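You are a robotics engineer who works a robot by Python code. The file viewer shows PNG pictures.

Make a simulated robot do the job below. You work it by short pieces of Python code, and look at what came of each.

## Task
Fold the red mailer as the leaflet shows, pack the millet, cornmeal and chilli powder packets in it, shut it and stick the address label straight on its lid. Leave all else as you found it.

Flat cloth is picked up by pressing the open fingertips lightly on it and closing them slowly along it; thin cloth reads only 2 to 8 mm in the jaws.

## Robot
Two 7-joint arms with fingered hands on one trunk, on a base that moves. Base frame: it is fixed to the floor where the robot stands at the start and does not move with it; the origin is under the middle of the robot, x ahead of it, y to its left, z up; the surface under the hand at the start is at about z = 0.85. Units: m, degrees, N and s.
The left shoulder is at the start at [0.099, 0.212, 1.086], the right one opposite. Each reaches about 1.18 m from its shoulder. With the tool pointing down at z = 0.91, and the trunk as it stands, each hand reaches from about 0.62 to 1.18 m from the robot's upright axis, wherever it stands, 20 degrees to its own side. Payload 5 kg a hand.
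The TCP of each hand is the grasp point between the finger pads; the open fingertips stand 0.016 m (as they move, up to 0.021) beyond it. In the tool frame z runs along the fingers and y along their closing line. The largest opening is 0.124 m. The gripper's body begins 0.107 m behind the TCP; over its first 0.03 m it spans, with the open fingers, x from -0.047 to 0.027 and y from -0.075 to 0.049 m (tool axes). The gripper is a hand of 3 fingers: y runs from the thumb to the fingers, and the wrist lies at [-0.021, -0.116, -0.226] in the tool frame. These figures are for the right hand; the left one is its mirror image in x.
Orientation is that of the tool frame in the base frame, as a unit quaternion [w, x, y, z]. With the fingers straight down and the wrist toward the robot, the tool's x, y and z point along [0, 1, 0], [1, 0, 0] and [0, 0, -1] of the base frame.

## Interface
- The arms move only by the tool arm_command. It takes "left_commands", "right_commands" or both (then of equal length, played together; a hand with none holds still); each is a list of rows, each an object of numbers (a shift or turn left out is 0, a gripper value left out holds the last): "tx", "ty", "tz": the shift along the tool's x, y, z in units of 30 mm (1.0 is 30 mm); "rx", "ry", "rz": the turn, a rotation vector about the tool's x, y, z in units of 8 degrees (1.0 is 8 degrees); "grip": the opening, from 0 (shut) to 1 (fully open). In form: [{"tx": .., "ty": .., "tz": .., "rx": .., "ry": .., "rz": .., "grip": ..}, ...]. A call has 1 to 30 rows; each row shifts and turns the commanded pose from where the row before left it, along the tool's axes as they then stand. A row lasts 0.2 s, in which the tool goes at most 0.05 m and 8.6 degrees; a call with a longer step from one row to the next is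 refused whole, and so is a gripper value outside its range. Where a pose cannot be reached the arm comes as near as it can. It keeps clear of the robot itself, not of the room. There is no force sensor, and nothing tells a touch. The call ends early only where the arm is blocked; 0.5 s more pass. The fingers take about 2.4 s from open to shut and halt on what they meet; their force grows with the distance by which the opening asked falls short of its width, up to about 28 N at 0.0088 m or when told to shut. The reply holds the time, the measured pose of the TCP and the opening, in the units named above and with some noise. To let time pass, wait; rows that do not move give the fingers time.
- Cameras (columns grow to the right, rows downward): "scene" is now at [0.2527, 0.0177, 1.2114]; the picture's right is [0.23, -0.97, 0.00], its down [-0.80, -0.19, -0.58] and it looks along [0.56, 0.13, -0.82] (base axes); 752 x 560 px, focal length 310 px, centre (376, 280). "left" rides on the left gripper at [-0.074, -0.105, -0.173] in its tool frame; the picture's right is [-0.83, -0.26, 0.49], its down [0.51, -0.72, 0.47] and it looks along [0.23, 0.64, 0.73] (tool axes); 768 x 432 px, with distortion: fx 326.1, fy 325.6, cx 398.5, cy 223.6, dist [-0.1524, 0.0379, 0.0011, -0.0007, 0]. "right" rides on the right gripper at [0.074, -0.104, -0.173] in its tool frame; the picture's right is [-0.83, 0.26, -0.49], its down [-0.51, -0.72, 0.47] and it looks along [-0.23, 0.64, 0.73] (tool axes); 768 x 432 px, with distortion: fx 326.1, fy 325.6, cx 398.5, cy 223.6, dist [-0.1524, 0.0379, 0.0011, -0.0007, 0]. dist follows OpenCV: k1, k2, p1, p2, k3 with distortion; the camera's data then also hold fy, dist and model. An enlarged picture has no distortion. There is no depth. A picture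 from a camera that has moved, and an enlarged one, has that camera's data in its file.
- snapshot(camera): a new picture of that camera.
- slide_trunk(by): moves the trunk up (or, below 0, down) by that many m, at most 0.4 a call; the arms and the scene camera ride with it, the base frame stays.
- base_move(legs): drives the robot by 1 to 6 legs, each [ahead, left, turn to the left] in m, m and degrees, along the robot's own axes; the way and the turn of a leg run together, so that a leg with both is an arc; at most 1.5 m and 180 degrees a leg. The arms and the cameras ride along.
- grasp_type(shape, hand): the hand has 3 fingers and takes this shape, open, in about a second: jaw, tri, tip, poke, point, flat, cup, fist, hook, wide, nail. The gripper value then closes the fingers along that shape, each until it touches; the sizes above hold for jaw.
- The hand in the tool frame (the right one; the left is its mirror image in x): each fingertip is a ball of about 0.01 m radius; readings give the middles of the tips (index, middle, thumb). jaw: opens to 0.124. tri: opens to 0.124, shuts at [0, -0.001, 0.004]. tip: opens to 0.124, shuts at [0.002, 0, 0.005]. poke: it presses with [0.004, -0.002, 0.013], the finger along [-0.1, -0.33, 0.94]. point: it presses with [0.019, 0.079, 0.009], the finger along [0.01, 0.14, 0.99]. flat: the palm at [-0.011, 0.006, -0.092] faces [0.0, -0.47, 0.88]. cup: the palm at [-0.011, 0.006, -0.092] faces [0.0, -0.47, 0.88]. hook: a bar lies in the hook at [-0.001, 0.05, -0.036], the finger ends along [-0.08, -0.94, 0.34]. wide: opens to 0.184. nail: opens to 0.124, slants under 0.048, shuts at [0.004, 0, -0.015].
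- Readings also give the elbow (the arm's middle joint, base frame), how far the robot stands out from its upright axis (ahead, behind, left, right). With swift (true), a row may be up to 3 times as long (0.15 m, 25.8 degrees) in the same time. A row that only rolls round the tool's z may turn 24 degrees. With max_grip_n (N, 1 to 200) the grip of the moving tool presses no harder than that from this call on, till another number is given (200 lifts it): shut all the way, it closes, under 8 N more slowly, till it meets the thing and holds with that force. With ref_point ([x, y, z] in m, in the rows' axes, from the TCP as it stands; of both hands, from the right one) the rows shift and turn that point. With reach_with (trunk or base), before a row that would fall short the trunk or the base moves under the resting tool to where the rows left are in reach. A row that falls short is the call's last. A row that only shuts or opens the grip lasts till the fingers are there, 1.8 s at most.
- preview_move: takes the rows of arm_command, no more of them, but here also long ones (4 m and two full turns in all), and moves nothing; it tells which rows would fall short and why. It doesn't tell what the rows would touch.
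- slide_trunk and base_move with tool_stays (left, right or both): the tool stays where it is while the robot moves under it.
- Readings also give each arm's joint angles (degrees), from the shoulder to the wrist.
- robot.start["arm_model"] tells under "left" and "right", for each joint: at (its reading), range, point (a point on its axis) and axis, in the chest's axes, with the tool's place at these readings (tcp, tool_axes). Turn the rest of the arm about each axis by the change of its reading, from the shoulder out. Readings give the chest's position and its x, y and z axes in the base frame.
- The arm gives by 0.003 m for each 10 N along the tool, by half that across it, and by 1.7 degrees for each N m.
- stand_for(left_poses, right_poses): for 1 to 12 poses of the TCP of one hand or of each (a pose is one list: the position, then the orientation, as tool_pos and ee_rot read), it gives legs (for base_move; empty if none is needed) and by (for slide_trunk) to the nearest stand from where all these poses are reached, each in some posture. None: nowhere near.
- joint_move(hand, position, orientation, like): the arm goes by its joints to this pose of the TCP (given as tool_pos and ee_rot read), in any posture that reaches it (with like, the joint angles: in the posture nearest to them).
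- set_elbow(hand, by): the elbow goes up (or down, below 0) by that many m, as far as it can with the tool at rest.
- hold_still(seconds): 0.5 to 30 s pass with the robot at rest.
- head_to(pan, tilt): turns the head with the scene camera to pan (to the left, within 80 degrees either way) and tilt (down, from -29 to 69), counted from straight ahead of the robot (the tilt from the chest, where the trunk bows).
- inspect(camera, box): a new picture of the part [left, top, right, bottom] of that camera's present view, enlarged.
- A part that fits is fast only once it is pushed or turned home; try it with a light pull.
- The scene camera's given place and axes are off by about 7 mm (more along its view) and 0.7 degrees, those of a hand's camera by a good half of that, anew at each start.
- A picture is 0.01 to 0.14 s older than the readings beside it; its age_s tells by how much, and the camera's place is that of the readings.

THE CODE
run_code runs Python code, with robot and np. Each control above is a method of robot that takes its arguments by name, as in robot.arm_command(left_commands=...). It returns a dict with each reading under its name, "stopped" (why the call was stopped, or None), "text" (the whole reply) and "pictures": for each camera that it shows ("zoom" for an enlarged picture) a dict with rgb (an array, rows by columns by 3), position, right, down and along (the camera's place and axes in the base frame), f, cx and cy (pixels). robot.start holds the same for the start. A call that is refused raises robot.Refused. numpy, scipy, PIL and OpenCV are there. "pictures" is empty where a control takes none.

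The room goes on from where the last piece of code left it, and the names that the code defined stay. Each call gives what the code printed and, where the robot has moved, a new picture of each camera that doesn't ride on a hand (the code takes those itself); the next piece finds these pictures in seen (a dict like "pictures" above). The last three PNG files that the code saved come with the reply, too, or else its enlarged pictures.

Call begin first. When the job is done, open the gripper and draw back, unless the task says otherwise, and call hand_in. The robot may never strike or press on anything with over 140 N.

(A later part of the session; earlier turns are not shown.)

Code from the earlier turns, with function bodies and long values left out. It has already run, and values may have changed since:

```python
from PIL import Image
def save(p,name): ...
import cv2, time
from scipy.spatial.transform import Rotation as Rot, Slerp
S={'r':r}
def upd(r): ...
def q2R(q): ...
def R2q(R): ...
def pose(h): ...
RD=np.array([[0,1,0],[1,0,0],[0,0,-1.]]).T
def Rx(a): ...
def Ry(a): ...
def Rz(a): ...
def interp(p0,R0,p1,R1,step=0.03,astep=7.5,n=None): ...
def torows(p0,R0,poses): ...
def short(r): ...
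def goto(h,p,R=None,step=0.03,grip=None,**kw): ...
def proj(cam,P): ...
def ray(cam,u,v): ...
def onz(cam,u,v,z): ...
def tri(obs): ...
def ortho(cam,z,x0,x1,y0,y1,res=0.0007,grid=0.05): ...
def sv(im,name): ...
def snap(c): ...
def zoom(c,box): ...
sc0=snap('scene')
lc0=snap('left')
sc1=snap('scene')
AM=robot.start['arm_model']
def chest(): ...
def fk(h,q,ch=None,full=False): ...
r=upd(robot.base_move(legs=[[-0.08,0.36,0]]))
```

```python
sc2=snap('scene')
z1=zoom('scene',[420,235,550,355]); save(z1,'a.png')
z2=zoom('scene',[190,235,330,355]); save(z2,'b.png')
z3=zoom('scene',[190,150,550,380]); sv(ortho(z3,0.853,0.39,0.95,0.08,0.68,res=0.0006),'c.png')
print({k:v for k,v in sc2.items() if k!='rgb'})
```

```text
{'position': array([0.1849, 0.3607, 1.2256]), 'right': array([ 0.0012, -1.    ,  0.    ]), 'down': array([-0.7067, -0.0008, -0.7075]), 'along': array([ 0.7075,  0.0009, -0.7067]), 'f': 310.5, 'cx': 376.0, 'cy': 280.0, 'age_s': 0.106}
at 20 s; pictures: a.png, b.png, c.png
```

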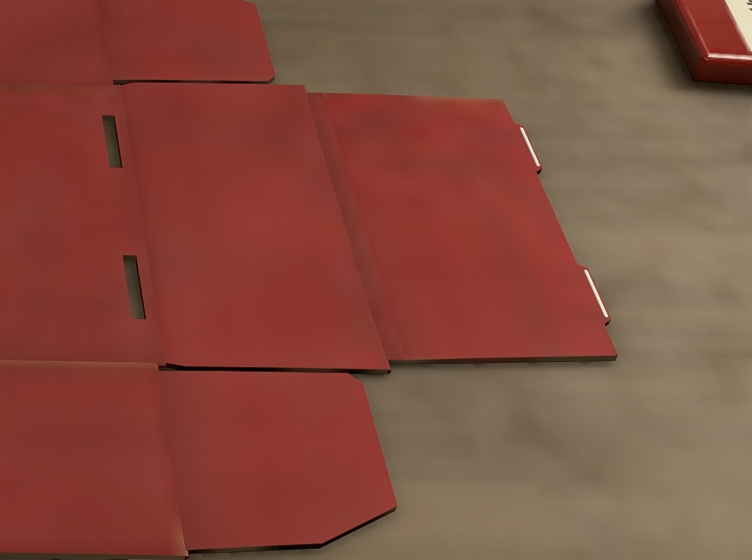

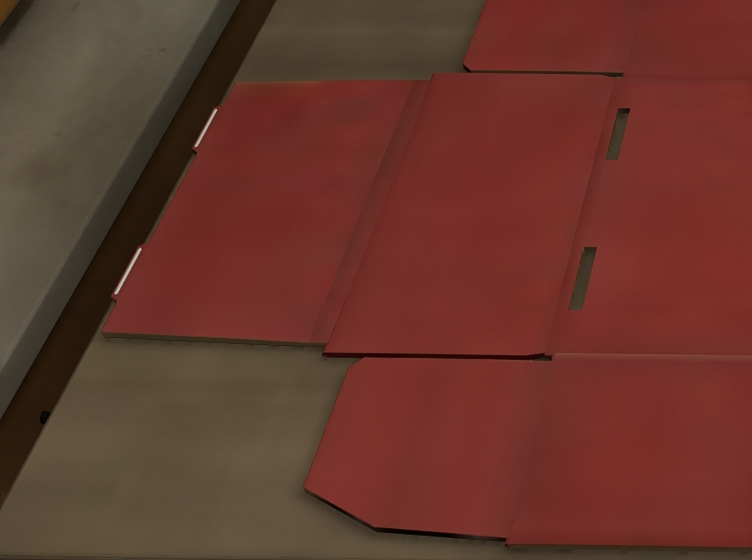

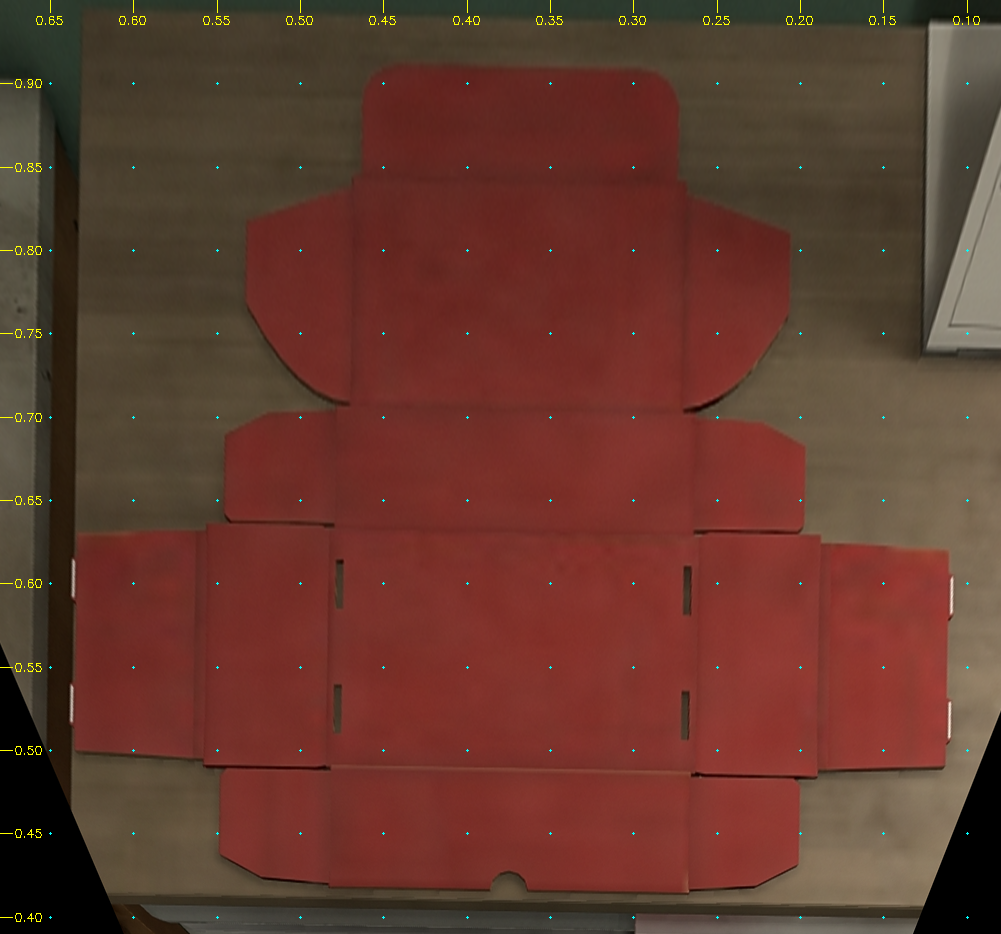

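```python
from scipy.optimize import least_squares
def rodr(a,th):
    K=np.array([[0,-a[2],a[1]],[a[2],0,-a[0]],[-a[1],a[0],0]]); return np.eye(3)+np.sin(th)*K+(1-np.cos(th))*K@K
_M={h:dict(ax=[np.array(a)/np.linalg.norm(a) for a in AM[h]['axis']],pt=[np.array(p) for p in AM[h]['point']],at=np.array(AM[h]['at']),rg=np.array(AM[h]['range']),tcp=np.array(AM[h]['tcp']),ta=Rot.from_matrix(np.array(AM[h]['tool_axes']).T).as_matrix()) for h in('left','right')}
def fk(h,q,ch=None,full=False):
    m=_M[h]; cp,cR=ch if ch is not None else chest()
    R=np.eye(3);t=np.zeros(3);pts=[];axs=[]
    for i in range(7):
        a=m['ax'][i];p=m['pt'][i]
        pts.append(R@p+t);axs.append(R@a)
        Ri=rodr(a,np.radians(q[i]-m['at'][i]))
        t=R@(p-Ri@p)+t;R=R@Ri
    P=cp+cR@(R@m['tcp']+t); RR=cR@R@m['ta']
    if full: return P,RR,cp+np.array(pts)@cR.T,np.array(axs)@cR.T
    return P,RR
def ik(h,p,R,q0=None,ch=None,it=120,center=True):
    m=_M[h]; q=np.array(S['r'][h+'_joint angles'] if q0 is None else q0,float); lo,hi=m['rg'][:,0],m['rg'][:,1]
    for k in range(it):
        P,RR,pts,axs=fk(h,q,ch,True)
        e=np.r_[p-P,0.3*Rot.from_matrix(R@RR.T).as_rotvec()]
        J=np.vstack([np.cross(axs,P-pts).T,0.3*axs.T])
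        w=np.ones(7)
        for _ in range(3):
            Jw=J*w; Ji=Jw.T@np.linalg.inv(Jw@Jw.T+1e-4*np.eye(6))
            dq=Ji@e
            if center and k<it-15:
                g=-( np.exp((q-hi)/12)-np.exp((lo-q)/12))*0.15*w
                dq=dq+(np.eye(7)-Ji@Jw)@g
            bad=((q>=hi-1e-6)&(dq>0))|((q<=lo+1e-6)&(dq<0))
            if not bad.any(): break
            w[bad]=0
        dq=np.degrees(dq); s=np.abs(dq).max()
        if s>10: dq*=10/s
        q=np.clip(q+dq,lo,hi)
        if s<0.02: break
    P,RR,pts,axs=fk(h,q,ch,True)
    return dict(q=np.round(q,0),ep=round(float(np.linalg.norm(P-p)),4),ea=round(float(np.degrees(Rot.from_matrix(R@RR.T).magnitude())),1),marg=round(float(np.minimum(q-lo,hi-q).min()),0),el=np.round(pts[3],2),wr=np.round(pts[5],2))
for h,s in(('left',1),('right',-1)):
  for pitch in(0,20,40,60):
    for yaw in(0,45,90):
        R=Rz(-s*yaw)@Ry(-pitch)@RD
        print(h,pitch,yaw,ik(h,np.array([0.56,0.37+s*0.1,0.87]),R)) if h=='right' else None
```

```text
right 0 0 {'q': array([126.,  49., -89., 133.,  54., -87.,  85.]), 'ep': 0.0, 'ea': 0.0, 'marg': 11.0, 'el': array([ 0.36, -0.19,  1.09]), 'wr': array([0.44, 0.25, 1.1 ])}
right 0 45 {'q': array([108.,  55., -67., 127.,  70., -69.,  27.]), 'ep': 0.0, 'ea': 0.0, 'marg': 17.0, 'el': array([ 0.31, -0.22,  1.  ]), 'wr': array([0.49, 0.17, 1.1 ])}
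right 0 90 {'q': array([107.,  51., -65., 114., 102., -71., -31.]), 'ep': 0.0, 'ea': 0.0, 'marg': 30.0, 'el': array([ 0.34, -0.2 ,  1.  ]), 'wr': array([0.58, 0.15, 1.1 ])}
right 20 0 {'q': array([116.,  50., -87., 142.,  25., -93.,  89.]), 'ep': 0.0, 'ea': 0.0, 'marg': 2.0, 'el': array([ 0.35, -0.19,  1.03]), 'wr': array([0.37, 0.25, 1.04])}
right 20 45 {'q': array([ 97.,  64., -64., 134.,  55., -46.,  31.]), 'ep': 0.0, 'ea': 0.0, 'marg': 10.0, 'el': array([ 0.24, -0.26,  0.98]), 'wr': array([0.44, 0.12, 1.04])}
right 20 90 {'q': array([ 95.,  56., -57., 113., 115., -59., -46.]), 'ep': 0.0, 'ea': 0.0, 'marg': 31.0, 'el': array([ 0.28, -0.23,  0.95]), 'wr': array([0.58, 0.08, 1.04])}
right 40 0 {'q': array([ 81.,  45., -64., 144., -13., -92.,  72.]), 'ep': 0.0105, 'ea': 0.4, 'marg': 0.0, 'el': array([ 0.28, -0.17,  0.84]), 'wr': array([0.34, 0.25, 0.96])}
right 40 45 {'q': array([ 84.,  70., -62., 136.,  22., -23.,  52.]), 'ep': 0.0, 'ea': 0.0, 'marg': 8.0, 'el': array([ 0.18, -0.29,  0.97]), 'wr': array([0.41, 0.09, 0.97])}
right 40 90 {'q': array([ 75.,  53., -38., 110., 128., -57., -61.]), 'ep': 0.0, 'ea': 0.0, 'marg': 34.0, 'el': array([ 0.23, -0.22,  0.86]), 'wr': array([0.58, 0.04, 0.97])}
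right 60 0 {'q': array([ 69.,  47., -67., 142., -45., -81.,  77.]), 'ep': 0.0, 'ea': 0.0, 'marg': 2.0, 'el': array([ 0.22, -0.18,  0.8 ]), 'wr': array([0.31, 0.25, 0.88])}
right 60 45 {'q': array([ 54.,  64., -40., 133., -50., -11., 108.]), 'ep': 0.0, 'ea': 0.0, 'marg': 11.0, 'el': array([ 0.12, -0.27,  0.87]), 'wr': array([0.4 , 0.08, 0.88])}
right 60 90 {'q': array([ 57.,  37., -15., 106., 131., -65., -68.]), 'ep': 0.0, 'ea': 0.0, 'marg': 33.0, 'el': array([ 0.19, -0.13,  0.73]), 'wr': array([0.58, 0.02, 0.88])}
at 20 s; pictures: none, as the robot has not moved
```

```python
def HR(h,yaw=0,pitch=0,roll=0):
    # yaw: inward turn of the hand about vertical; pitch: fingers swung forward (wrist lower)
    s=1 if h=='right' else -1
    return Rz(s*yaw)@Rx(s*roll)@Ry(-pitch)@RD
r=goto('right',[0.56,0.30,1.0],HR('right',90,0)); short(r)
upd(robot.head_to(pan=-10,tilt=25))
ims=[];HS={}
for sh in['jaw','poke','point','nail','tip','flat']:
    r=upd(robot.grasp_type(shape=sh,hand='right'))
    c=snap('scene'); uv=proj(c,pose('right')[0]+[0,-0.03,0.07])[0]
    z=zoom('scene',[uv[0]-150,uv[1]-112,uv[0]+150,uv[1]+112]); HS[sh]=(z,r)
    print(sh,r['right_fingertips'],r['right_opening'])
    ims.append(cv2.resize(z['rgb'],(564,420)))
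sv(np.vstack([np.hstack(ims[:3]),np.hstack(ims[3:])]),'a.png')
```

```text
t=22.8 stop=None
 left: [0.4388, 0.6118, 1.0996] q[0.0, 0.706, 0.708, 0.0] op 0.1239 j[36.8, 119.8, 29.5, 138.9, 98.4, -65.5, 63.5] el[0.0488, 0.9796, 1.3387]
 right: [0.5596, 0.2995, 0.9997] q[0.001, 0.001, 1.0, 0.001] op 0.1235 j[112.5, 42.8, -54.5, 111.2, 104.3, -83.7, -22.0] el[0.3815, -0.1524, 1.0172]
jaw [[0.0089, 0.0711, 0.0038], [-0.0159, 0.0729, 0.0053], [-0.0003, -0.072, 0.0023]] 0.1235
poke [[0.0041, 0.0088, 0.0061], [-0.013, -0.0039, -0.0509], [0.0149, 0.001, -0.0457]] 0.0001
point [[0.0186, 0.0812, -0.0009], [-0.0144, -0.0087, -0.066], [0.0244, 0.04, -0.0319]] 0.0001
nail [[0.0007, 0.0711, 0.0034], [-0.0125, -0.0049, -0.0586], [0.003, -0.066, 0.0038]] 0.1199
tip [[0.0002, 0.0715, 0.0038], [-0.0125, -0.0058, -0.0573], [-0.0001, -0.073, 0.0025]] 0.1182
flat [[0.0148, 0.1139, -0.024], [-0.0153, 0.1281, -0.0201], [0.0609, 0.0641, -0.0547]] 0.0
at 31 s; pictures: scene, a.png
```

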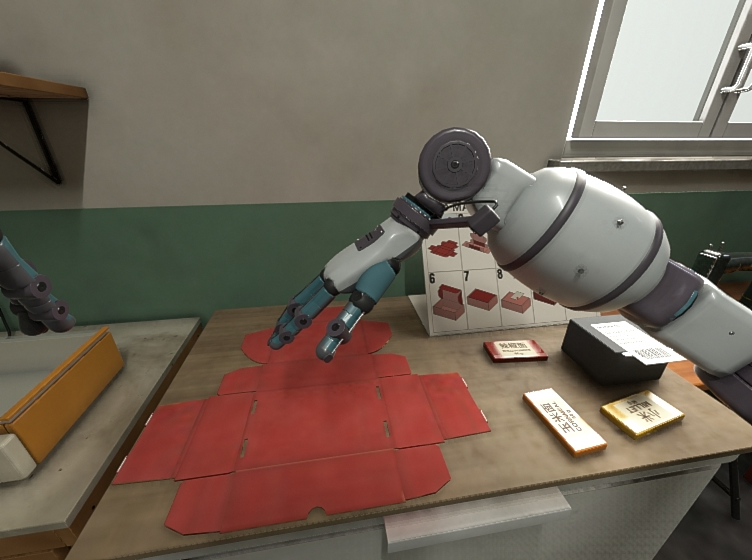

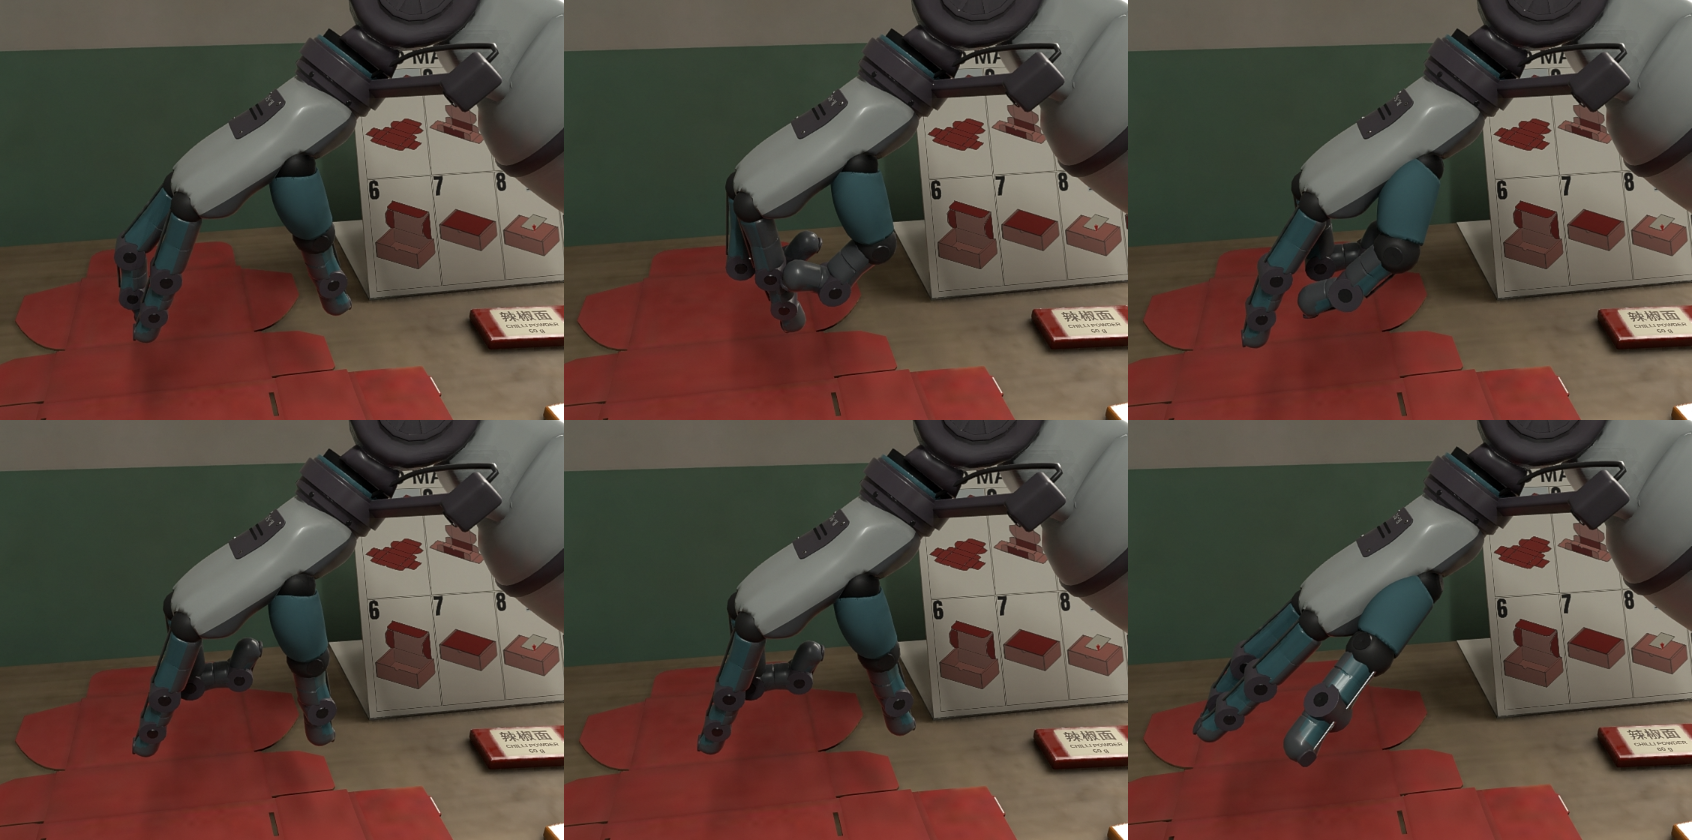

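```python
def grip(h,g,n=1,**kw):
    return upd(robot.arm_command(**{h+'_commands':[dict(grip=g)]*n},**kw))
def zoomat(c,P,half=0.05,cam=None):
    cam=cam or snap(c); P=np.array(P,float)
    uv=proj(cam,P)[0]; d=(P-cam['position'])@cam['along']; w=half*cam['f']/d
    H,W=cam['rgb'].shape[:2]; hh=w*H/W
    w=min(w,W/2);hh=min(hh,H/2)
    u=np.clip(uv[0],w,W-w); v=np.clip(uv[1],hh,H-hh)
    return zoom(c,[round(u-w),round(v-hh),round(u+w),round(v+hh)])
def tile(ims,nc=3,w=564):
    ims=[cv2.resize(i,(w,int(w*i.shape[0]/i.shape[1])),interpolation=cv2.INTER_AREA) for i in ims]
    H=max(i.shape[0] for i in ims); ims=[np.pad(i,((0,H-i.shape[0]),(0,0),(0,0))) for i in ims]
    while len(ims)%nc: ims.append(np.zeros_like(ims[0]))
    return np.vstack([np.hstack(ims[i:i+nc]) for i in range(0,len(ims),nc)])
ims=[]
for sh,gs in(('nail',[0.4,0.2,0.0]),('jaw',[0.5,0.2,0.0])):
    upd(robot.grasp_type(shape=sh,hand='right'))
    for g in gs:
        r=grip('right',g,2); print(sh,g,r['right_fingertips'],r['right_opening'])
        z=zoomat('scene',pose('right')[0]+[0,0,0.025],0.085); HS[(sh,g)]=(z,r); ims.append(z['rgb'])
sv(tile(ims),'a.png')
```

```text
nail 0.4 [[0.0036, 0.034, -0.0135], [-0.013, -0.0046, -0.0564], [0.0029, -0.0353, -0.0141]] 0.0503
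nail 0.2 [[0.0048, 0.0217, -0.0148], [-0.0128, -0.004, -0.0572], [0.0026, -0.0226, -0.0172]] 0.025
nail 0.0 [[0.0067, 0.0037, -0.0151], [-0.0132, -0.0053, -0.06], [0.0022, -0.0097, -0.0173]] 0.0002
jaw 0.5 [[0.0088, 0.0392, 0.0046], [-0.0167, 0.0412, 0.0051], [-0.0002, -0.0421, 0.0037]] 0.0615
jaw 0.2 [[0.0095, 0.0215, 0.0057], [-0.0158, 0.022, 0.0048], [0.0004, -0.022, 0.0026]] 0.0236
jaw 0.0 [[0.0092, 0.0061, 0.0052], [-0.0153, 0.0011, 0.0034], [-0.0003, -0.0052, 0.0026]] 0.0002
at 48 s; pictures: scene, a.png
```

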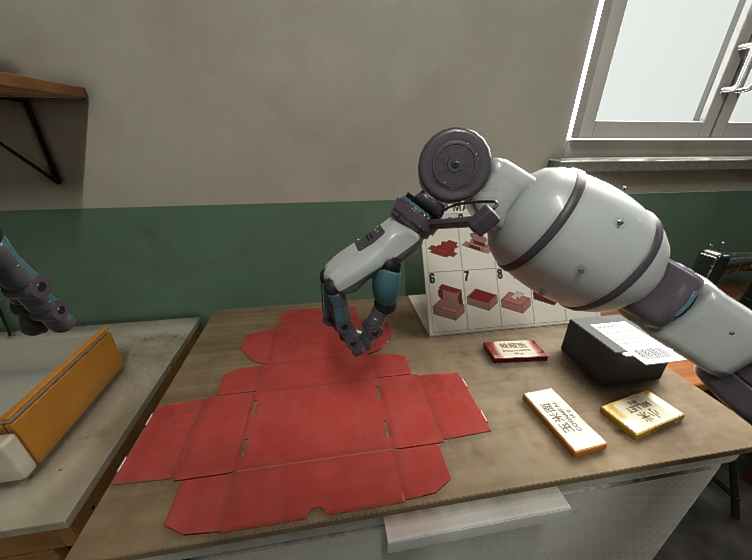

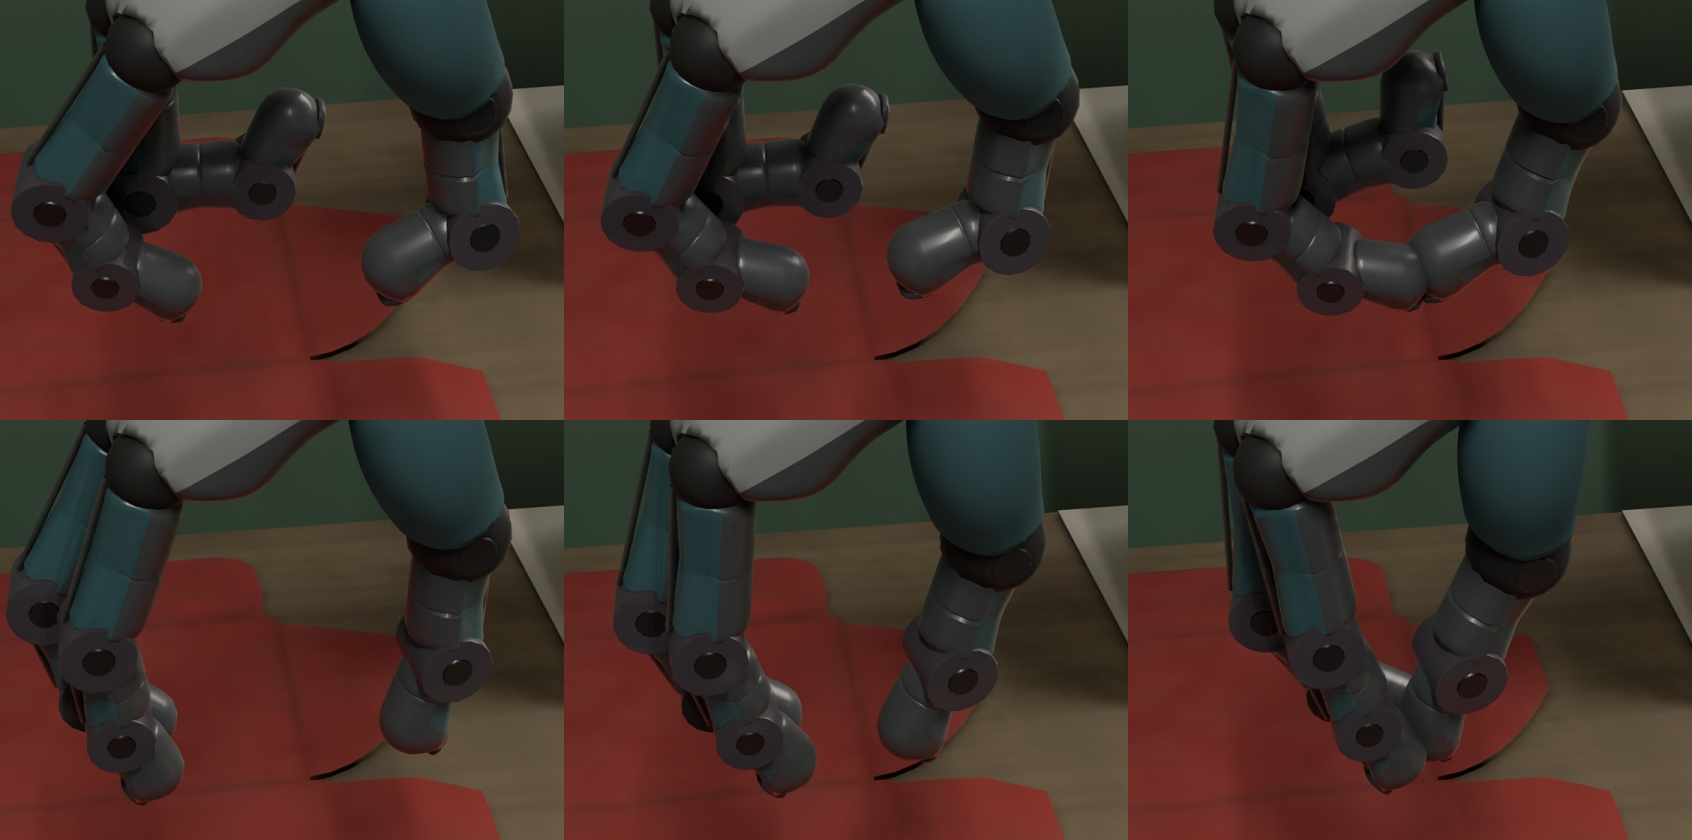

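```python
CAL=[('scene',sc0),('scene',sc1),('scene',sc2),('left',lc0)]
upd(robot.grasp_type(shape='poke',hand='right'));upd(robot.grasp_type(shape='poke',hand='left'))
def calshot(h):
    upd(robot.hold_still(seconds=0.5)); c=snap(h); CAL.append((h,c)); return c['rgb']
ims=[]
for p,R in[([0.56,0.30,1.0],HR('right',90,0)),([0.55,0.22,0.98],HR('right',60,10)),([0.55,0.12,0.98],HR('right',25,5)),([0.56,0.02,1.02],HR('right',5,0)),([0.50,0.16,0.96],HR('right',45,30)),([0.62,0.10,1.0],HR('right',80,25))]:
    r=goto('right',p,R); ims.append(calshot('right'))
short(r)
r=goto('right',[0.50,-0.05,1.10],HR('right',40,0))
for p,R in[([0.52,0.55,1.05],HR('left',45,0)),([0.56,0.42,1.0],HR('left',90,0)),([0.56,0.28,1.0],HR('left',65,10)),([0.56,0.20,0.99],HR('left',90,20)),([0.55,0.40,0.98],HR('left',40,25)),([0.58,0.52,1.0],HR('left',70,15))]:
    r=goto('left',p,R); ims.append(calshot('left'))
short(r)
for pan,tilt in((-35,35),(-20,55),(25,40),(0,42)):
    upd(robot.head_to(pan=pan,tilt=tilt)); CAL.append(('scene',snap('scene')))
sv(tile(ims),'a.png')
```

```text
t=62.9 stop=None
 left: [0.4406, 0.6124, 1.0987] q[0.0, 0.706, 0.708, 0.0] op 0.0002 j[36.5, 119.8, 29.3, 139.0, 98.0, -65.3, 63.8] el[0.0482, 0.9779, 1.34]
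 right: [0.6199, 0.1002, 1.002] q[0.018, 0.083, 0.972, 0.219] op 0.0002 j[100.3, 66.3, -48.5, 101.0, 130.7, -67.4, -52.1] el[0.2262, -0.2787, 1.0186]
t=79.1 stop=None
 left: [0.5789, 0.5199, 0.9998] q[0.13, 0.976, 0.171, 0.022] op 0.0002 j[-32.2, 113.4, 76.6, 116.6, 124.5, -44.5, -30.7] el[0.2266, 0.9977, 1.1626]
 right: [0.4977, -0.0478, 1.1006] q[0.001, 0.424, 0.906, -0.001] op 0.0002 j[113.4, 84.7, -44.5, 115.9, 107.6, -83.0, -4.5] el[0.0902, -0.3235, 1.0955]
at 85 s; pictures: scene, a.png
```

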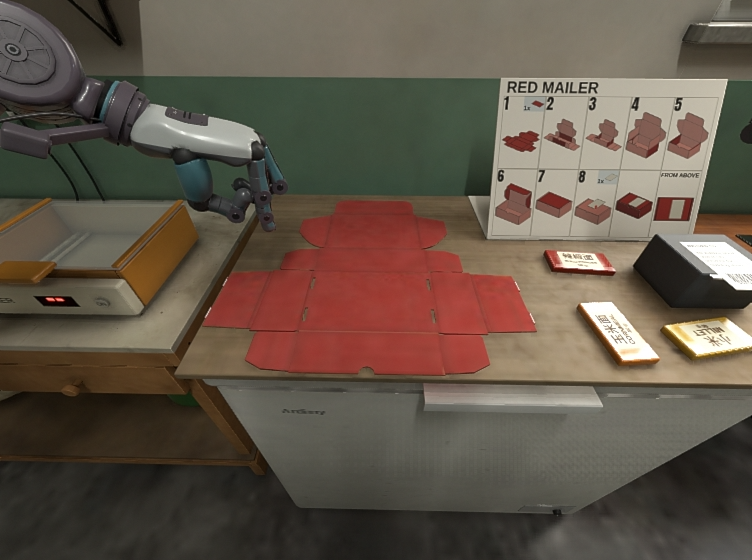

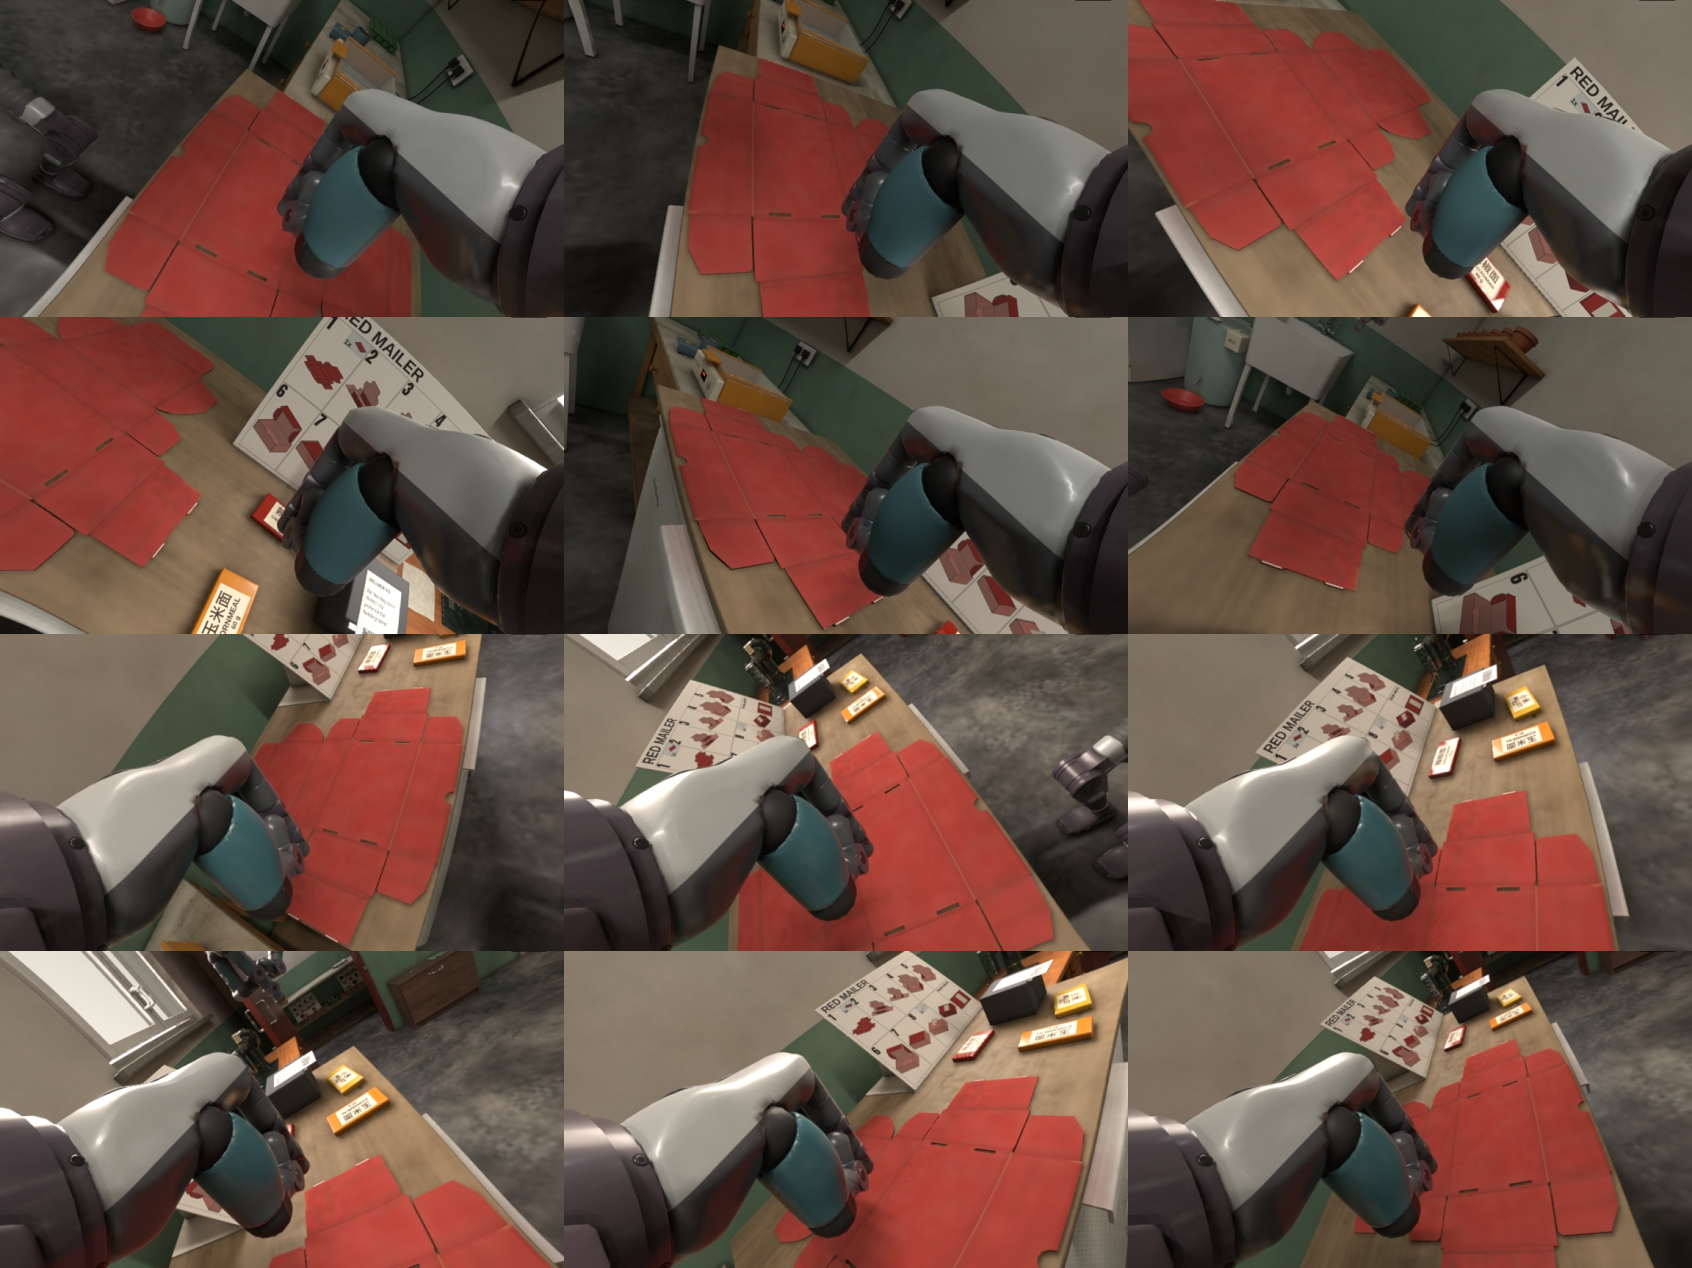

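```python
ref=CAL[-1][1]
# leaflet top-left corner and bottom-left in the reference and in sc0
TL,e=tri([(ref,501,78),(sc0,567,94)]);BL,e2=tri([(ref,486,238),(sc0,492,273)]);print(TL,e,BL,e2)
def patch(cam,C,a,b,half,res):
    n=int(round(half/res)); g=np.arange(-n,n+1)*res
    A,B=np.meshgrid(g,g,indexing='ij'); P=C+A.ravel()[:,None]*a+B.ravel()[:,None]*b
    uv=proj(cam,P).reshape(2*n+1,2*n+1,2).astype(np.float32)
    return cv2.remap(cam['rgb'],uv[...,0],uv[...,1],cv2.INTER_CUBIC),uv
ex,ey,ez=np.eye(3)
LM=[]
for x,y in[(0.599,0.476),(0.525,0.478),(0.596,0.267),(0.521,0.269),(0.425,0.375),(0.487,0.2),(0.49,0.555),(0.632,0.195),(0.636,0.55),(0.705,0.266),(0.708,0.472),(0.49,0.114),(0.62,0.113),(0.50,0.634),(0.432,0.203),(0.437,0.547),(0.81,0.207),(0.818,0.532)]:
    LM.append((np.array([x,y,0.854]),ex,ey))
for u,v in[(578,261),(618,330),(712,337)]: LM.append((onz(ref,u,v,0.866),ex,ey))
up=(TL-BL);up[1]=0;up/=np.linalg.norm(up); nn=np.cross(ey,up)
def onplane(cam,u,v,P0,n):
    d=ray(cam,u,v);return cam['position']+d*((P0-cam['position'])@n)/(d@n)
for u,v in[(520,88),(570,88),(520,140),(560,135),(602,138),(645,137),(514,203),(553,205),(593,208),(634,207),(675,208),(505,178),(545,178),(585,178),(550,105),(592,104),(634,104)]:
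    LM.append((onplane(ref,u,v,BL,nn),up,ey))
def feat(im): 
    im=im.astype(np.float32); return np.log(im[...,1]+10)-0.5*np.log(im[...,0]+10)
def matchall(cams,LMp,search=0.016,thr=0.8):
    obs=[]
    for j,(C0,a,b) in enumerate(LM):
        C=LMp[j]; T,_=patch(cams[-1],C,a,b,0.022,0.0005); T=feat(T)
        obs.append((len(cams)-1,j,*proj(cams[-1],C)[0]))
        for i,c in enumerate(cams[:-1]):
            if (C-c['position'])@c['along']<0.08: continue
            d=(C-c['position']); 
            if d@c['along']/np.linalg.norm(d)<0.55: continue
            uv=proj(c,C)[0];H,W=c['rgb'].shape[:2]
            if not(15<uv[0]<W-15 and 15<uv[1]<H-15): continue
            I,_=patch(c,C,a,b,0.022+search,0.0005)
            m=cv2.matchTemplate(feat(I),T,cv2.TM_CCOEFF_NORMED); _,mx,_,loc=cv2.minMaxLoc(m)
            n=m.shape[0]//2
            if mx<thr or min(loc)==0 or max(loc)==2*n: continue
            P=C+(loc[1]-n)*0.0005*a+(loc[0]-n)*0.0005*b
            obs.append((i,j,*proj(c,P)[0]))
    return obs
CORR={k:np.zeros(6) for k in('scene','left','right')}
def fix(kind,c,x=None,extra=None):
    x=CORR[kind] if x is None else x
    if extra is not None: x=x+extra
    B=np.stack([c['right'],c['down'],c['along']],1); d=dict(c)
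    d['position']=c['position']+B@x[:3]; B2=B@Rot.from_rotvec(x[3:]).as_matrix()
    d['right'],d['down'],d['along']=B2.T; return d
LMp=np.array([l[0] for l in LM])
kinds=['scene','left','right']
for rnd in range(3):
    cams=[fix(k,c) for k,c in CAL]
    obs=np.array(matchall(cams,LMp,search=0.018 if rnd==0 else 0.006))
    def res(x):
        cr=x[:18].reshape(3,6); L=x[18:18+3*len(LM)].reshape(-1,3); E=x[18+3*len(LM):].reshape(-1,6); out=[]
        for i,(k,c) in enumerate(CAL):
            o=obs[obs[:,0]==i]
            if len(o): out.append((proj(fix(k,c,cr[kinds.index(k)],E[i]),L[o[:,1].astype(int)])-o[:,2:]).ravel()/0.5)
        out.append((cr/[0.006,0.006,0.006,0.012,0.012,0.012]).ravel()); out.append((E/[0.0005,0.0005,0.0005,0.001,0.001,0.001]).ravel()); out.append((L-LMp).ravel()/0.03)
        return np.concatenate(out)
    x0=np.r_[np.concatenate([CORR[k] for k in kinds]),LMp.ravel(),np.zeros(6*len(CAL))]
    so=least_squares(res,x0,loss='soft_l1',x_scale=0.003,max_nfev=40)
    for i,k in enumerate(kinds): CORR[k]=so.x[6*i:6*i+6]
    LMp=so.x[18:18+3*len(LM)].reshape(-1,3)
    print(len(obs),np.median(np.abs(so.fun[:2*len(obs)]))*0.5,{k:np.round(np.r_[v[:3]*1000,np.degrees(v[3:])],2) for k,v in CORR.items()})
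for j in range(21): print(j,np.round(LMp[j],4),int((obs[:,1]==j).sum()))
```

```text
[0.87976211 0.12600428 1.12250768] [0. 0.] [0.73869027 0.12691003 0.8529144 ] [0.002 0.002]
418 0.094449342553105 {'scene': array([ 0.47, -7.82,  3.1 , -0.13,  0.13, -0.15]), 'left': array([-2.34, -1.77, -6.93,  0.4 , -0.3 , -0.02]), 'right': array([ 3.06,  4.43, -0.73,  0.14, -0.1 , -0.21])}
428 0.09621585352752504 {'scene': array([ 0.34, -8.13,  3.04, -0.15,  0.14, -0.18]), 'left': array([-2.24, -1.8 , -6.95,  0.39, -0.33, -0.05]), 'right': array([ 2.75,  4.42, -0.69,  0.16, -0.06, -0.28])}
428 0.09624745082368236 {'scene': array([ 0.33, -8.05,  2.97, -0.14,  0.15, -0.17]), 'left': array([-2.23, -1.78, -7.03,  0.41, -0.32, -0.05]), 'right': array([ 3.04,  4.1 , -1.06,  0.11, -0.08, -0.27])}
0 [0.5969 0.4725 0.8635] 10
1 [0.5266 0.4751 0.8624] 8
2 [0.5933 0.2679 0.8639] 15
3 [0.5221 0.2699 0.8633] 15
4 [0.4287 0.3733 0.8627] 13
5 [0.4887 0.2008 0.8631] 20
6 [0.4912 0.5506 0.8629] 11
7 [0.6313 0.1952 0.8635] 16
8 [0.6326 0.5453 0.8629] 11
9 [0.7032 0.2668 0.8628] 13
10 [0.7053 0.4682 0.863 ] 13
11 [0.4933 0.1172 0.864 ] 16
12 [0.6187 0.1152 0.8648] 15
13 [0.5025 0.6281 0.8621] 3
14 [0.4364 0.2032 0.8627] 19
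15 [0.4403 0.5434 0.863 ] 11
16 [0.8034 0.2074 0.8638] 12
17 [0.8103 0.5273 0.8639] 12
18 [ 0.6487 -0.0157  0.8752] 6
19 [0.4857 0.0033 0.8752] 9
20 [ 0.4738 -0.1257  0.8754] 10
at 85 s; pictures: none, as the robot has not moved
```

```python
def snap(c): return fix(c,robot.snapshot(camera=c)['pictures'][c])
def zoom(c,box): return fix(c,robot.inspect(camera=c,box=[int(b) for b in box])['pictures']['zoom'])
def tips(h):
    p,R=pose(h); return p+np.array(S['r'][h+'_fingertips'])@R.T
def mark(cam,Ps,rad=0.01,col=(0,255,0),im=None):
    im=cam['rgb'].copy() if im is None else im
    for P in np.atleast_2d(Ps):
        uv=proj(cam,P)[0]; d=(P-cam['position'])@cam['along']
        if d>0.02 and np.abs(uv).max()<5000: cv2.circle(im,(int(round(uv[0])),int(round(uv[1]))),max(1,int(rad*cam['f']/d)),col,1)
    return im
z=zoomat('scene',tips('left')[0],0.06); a=mark(z,tips('left'))
z=zoomat('left',tips('left')[0],0.06); b=mark(z,tips('left'))
z=zoomat('right',tips('left')[0],0.06); c=mark(z,tips('left'))
sv(tile([a,b,c]),'a.png')
z3=zoom('scene',[195,170,545,400]); sv(ortho(z3,0.863,0.40,0.92,0.09,0.66,res=0.0005),'b.png')
z=zoomat('right',[0.55,0.115,0.86],0.09); save(z,'c.png')
```

```text
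at 85 s; pictures: a.png, b.png, c.png
```

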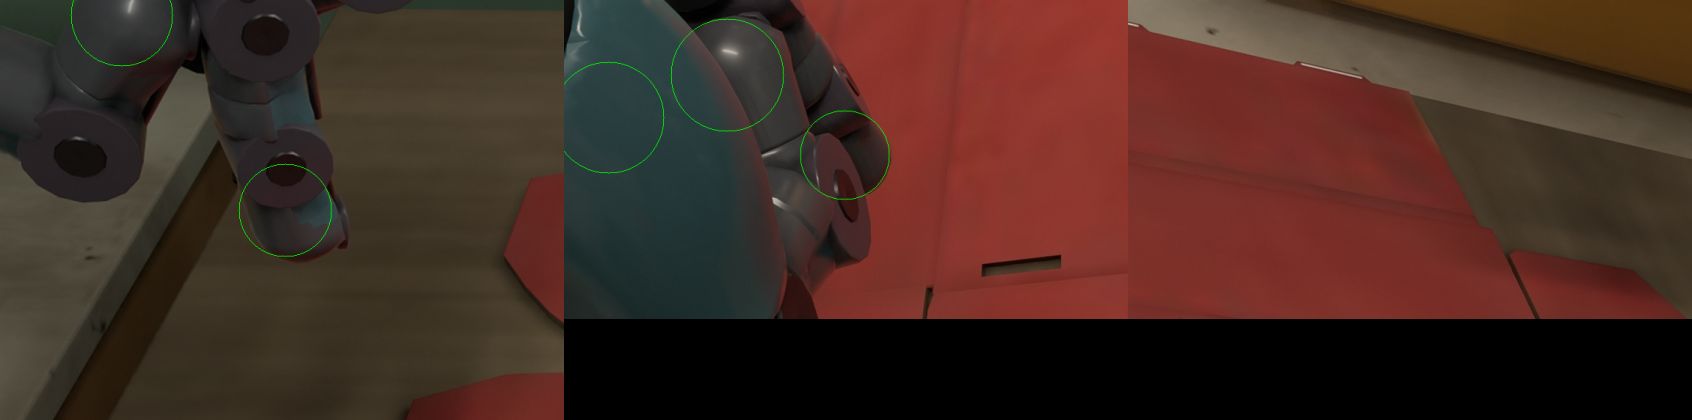

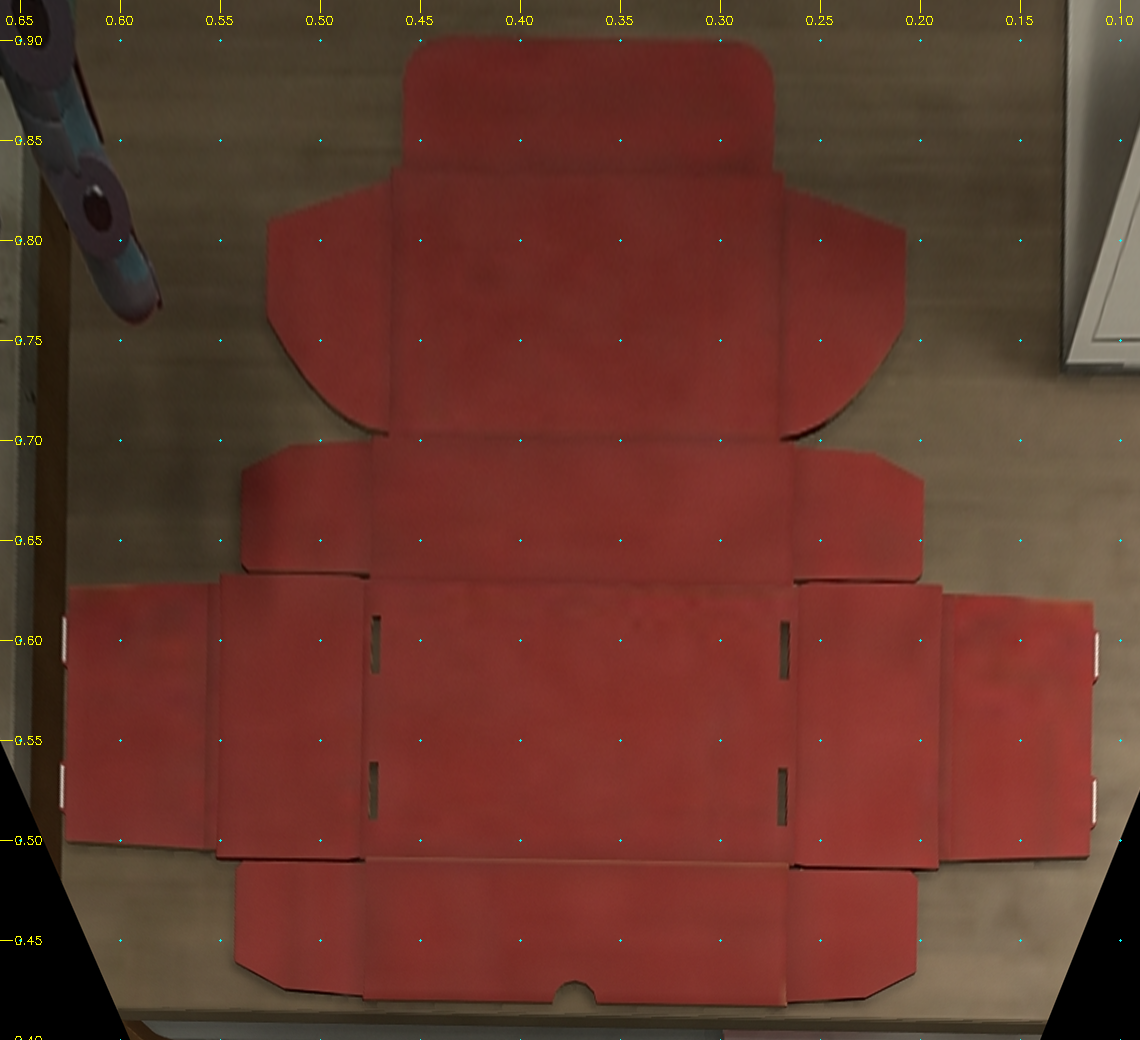

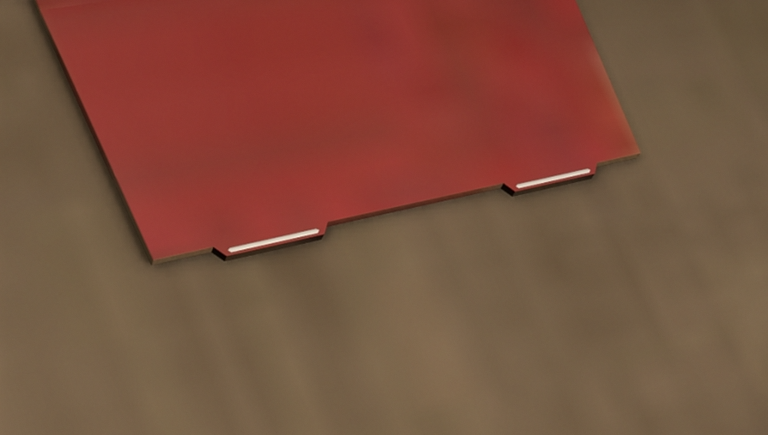

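```python
CMD={}
def sync(*hs):
    for h in hs or ('left','right'): CMD[h]=pose(h)
def play(L=None,R=None,quiet=False,**kw):
    P={h:list(x) for h,x in(('left',L),('right',R)) if x}
    n=max(len(x) for x in P.values())
    for h in P: P[h]+= [P[h][-1][:2]]*(n-len(P[h]))
    for i in range(0,n,30):
        a={h+'_commands':torows(*CMD[h],P[h][i:i+30]) for h in P}
        r=upd(robot.arm_command(**a,**kw))
        for h in P: CMD[h]=tuple(P[h][i:i+30][-1][:2])
        if r['stopped']:
            print('STOPPED',r['stopped']); print(r['text'][:600]); sync(*P.keys()); raise RuntimeError('stopped')
    if not quiet: rep(*P.keys())
    return r
def rep(*hs):
    for h in hs or ('left','right'):
        p,R=pose(h); q=np.array(S['r'][h+'_joint angles']); mg=np.minimum(q-_M[h]['rg'][:,0],_M[h]['rg'][:,1]-q)
        print(f"{h}: p{p} err_mm{np.round((p-CMD[h][0])*1000,1)} ang{np.degrees(Rot.from_matrix(R.T@CMD[h][1]).magnitude()):.1f} op{S['r'][h+'_opening']} marg{mg.min():.0f}(j{mg.argmin()+1}) el{S['r'][h+'_elbow']}")
def path(h,wps,step=0.03,astep=7.5,start=None):
    p0,R0=start or CMD[h]; out=[]
    for w in wps:
        p=np.array(w[0],float); R=w[1] if len(w)>1 and w[1] is not None else R0
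        seg=interp(p0,R0,p,R,step,astep)
        if len(w)>2 and w[2] is not None: seg[0]=(*seg[0],w[2])
        out+=seg; p0,R0=p,R
    return out
def go(h,*wps,step=0.03,astep=7.5,**kw):
    ps=path(h,wps,step,astep)
    return play(L=ps,**kw) if h=='left' else play(R=ps,**kw)
def shape(h,s): return upd(robot.grasp_type(shape=s,hand=h))
def wait(t=0.5): return upd(robot.hold_still(seconds=t))
wait(); sync()
shape('left','jaw'); grip('left',0.6)
RL=HR('left',90,0)
go('left',([0.575,0.37,0.93],RL))
print(S['r']['left_fingertips'])
for z in(0.89,0.884,0.882,0.880,0.879,0.878,0.877,0.876):
    go('left',([0.575,0.37,z],),step=0.015); print(z,np.round(tips('left')[:,2],4))
save(zoomat('scene',[0.575,0.37,0.88],0.1),'a.png')
```

```text
left: p[0.5765 0.3695 0.9279] err_mm[ 1.5 -0.5 -2.1] ang0.3 op0.0758 marg9(j2) el[0.3793, 0.8651, 1.1983]
[[-0.0083, 0.0468, 0.0048], [0.0163, 0.0471, 0.005], [-0.0003, -0.0483, 0.0045]]
left: p[0.5752 0.3698 0.8901] err_mm[ 0.2 -0.2  0.1] ang0.3 op0.0759 marg10(j2) el[0.384, 0.8689, 1.1775]
0.89 [0.8855 0.8853 0.8854]
left: p[0.5748 0.3704 0.8833] err_mm[-0.2  0.4 -0.7] ang0.3 op0.0759 marg9(j2) el[0.3848, 0.8727, 1.1753]
0.884 [0.8787 0.8785 0.8786]
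left: p[0.5753 0.3701 0.8812] err_mm[ 0.3  0.1 -0.8] ang0.3 op0.0759 marg9(j2) el[0.3836, 0.8701, 1.1775]
0.882 [0.8766 0.8764 0.8765]
left: p[0.5748 0.3688 0.8809] err_mm[-0.2 -1.2  0.9] ang0.3 op0.076 marg9(j2) el[0.3851, 0.8688, 1.174]
0.88 [0.8763 0.8761 0.8767]
left: p[0.5748 0.3686 0.8806] err_mm[-0.2 -1.4  1.6] ang0.4 op0.0734 marg9(j2) el[0.3845, 0.8706, 1.1724]
0.879 [0.8753 0.8759 0.8767]
left: p[0.5748 0.3685 0.8805] err_mm[-0.2 -1.5  2.5] ang0.5 op0.0734 marg9(j2) el[0.3845, 0.8706, 1.1724]
0.878 [0.8752 0.8759 0.8765]
left: p[0.5755 0.3694 0.8799] err_mm[ 0.5 -0.6  2.9] ang0.1 op0.0739 marg9(j2) el[0.3853, 0.8673, 1.1748]
0.877 [0.8755 0.876  0.8759]
left: p[0.5754 0.3693 0.8801] err_mm[ 0.4 -0.7  4.1] ang0.3 op0.0753 marg9(j2) el[0.3853, 0.8673, 1.1748]
0.876 [0.8754 0.8746 0.876 ]
at 96 s; pictures: scene, a.png
```

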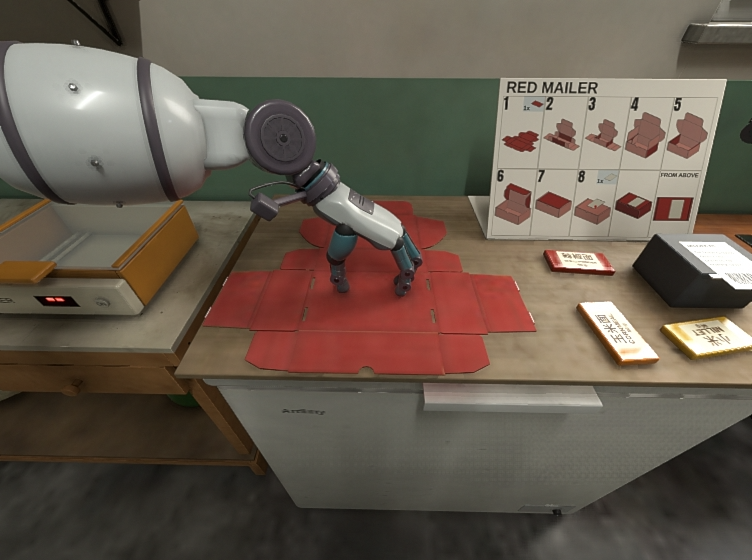

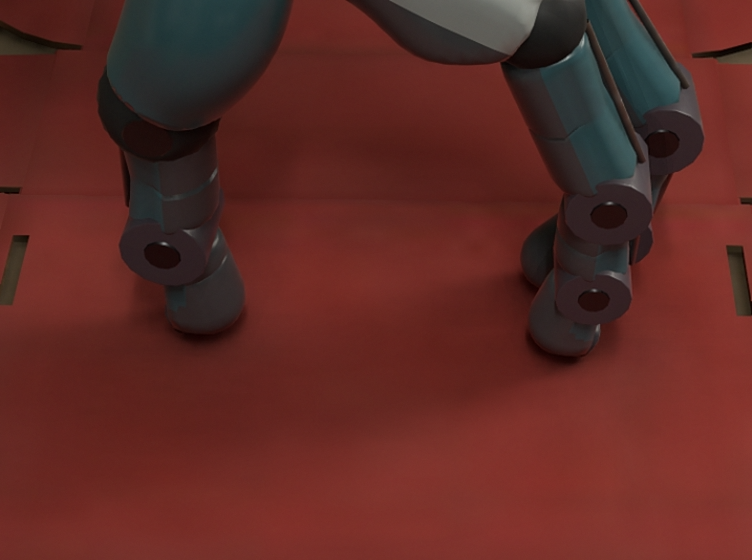

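```python
go('left',([0.575,0.37,0.878],))
go('left',([0.515,0.37,0.878],),step=0.01)
upd(robot.head_to(pan=0,tilt=50))
z3=zoom('scene',[150,130,600,465]); sv(ortho(z3,0.863,0.30,0.92,0.07,0.70,res=0.0007),'b.png')
R0=fix('scene',sc0); R1=fix('scene',CAL[-1][1])
print(tri([(R1,176,352),(R0,200,248)]),tri([(R1,176,375),(R0,177,263)]),tri([(R1,424,398),(R0,297,370)]),tri([(R1,424,388),(R0,307,361)]))
for p,R in[([0.38,0.33,0.84],HR('right',90,45)),([0.38,0.33,0.84],HR('right',60,45)),([0.38,0.33,0.84],HR('right',45,45)),([0.45,0.33,0.93],HR('right',45,30)),([0.33,0.28,0.87],HR('right',45,45))]:
    print(ik('right',np.array(p),R))
```

```text
left: p[0.5753 0.3694 0.8802] err_mm[ 0.3 -0.6  2.2] ang0.3 op0.0749 marg9(j2) el[0.3846, 0.8696, 1.1741]
left: p[0.5162 0.3692 0.8806] err_mm[ 1.2 -0.8  2.6] ang0.5 op0.0738 marg12(j2) el[0.3674, 0.8836, 1.1895]
(array([0.47601772, 0.66665929, 0.83819205]), array([0.0061, 0.0061])) (array([0.41620094, 0.62767816, 0.86202191]), array([0.0003, 0.0003])) (array([0.39788763, 0.29344976, 0.83141193]), array([0.0026, 0.0026])) (array([0.41558442, 0.29191897, 0.83037947]), array([0.0004, 0.0004]))
{'q': array([ 63.,  64., -45., 134., 130., -34., -68.]), 'ep': 0.0, 'ea': 0.0, 'marg': 10.0, 'el': array([ 0.14, -0.27,  0.9 ]), 'wr': array([0.4 , 0.09, 0.92])}
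{'q': array([ 59.,  71., -53., 144.,  18.,  -6.,  40.]), 'ep': 0.0249, 'ea': 3.8, 'marg': 0.0, 'el': array([ 0.11, -0.29,  0.93]), 'wr': array([0.31, 0.1 , 0.9 ])}
{'q': array([ 41.,  63., -40., 144., -12., -14.,  61.]), 'ep': 0.0567, 'ea': 8.1, 'marg': 0.0, 'el': array([ 0.07, -0.27,  0.85]), 'wr': array([0.29, 0.12, 0.86])}
{'q': array([102.,  63., -66., 144.,  48., -44.,  44.]), 'ep': 0.0373, 'ea': 5.3, 'marg': 0.0, 'el': array([ 0.25, -0.26,  1.  ]), 'wr': array([0.37, 0.16, 1.07])}
{'q': array([ 157.,   99., -147.,  144.,  164.,  -10.,  -95.]), 'ep': 0.0997, 'ea': 15.1, 'marg': 0.0, 'el': array([-0.01, -0.33,  1.04]), 'wr': array([ 0.29, -0.02,  0.94])}
at 100 s; pictures: scene, b.png
```

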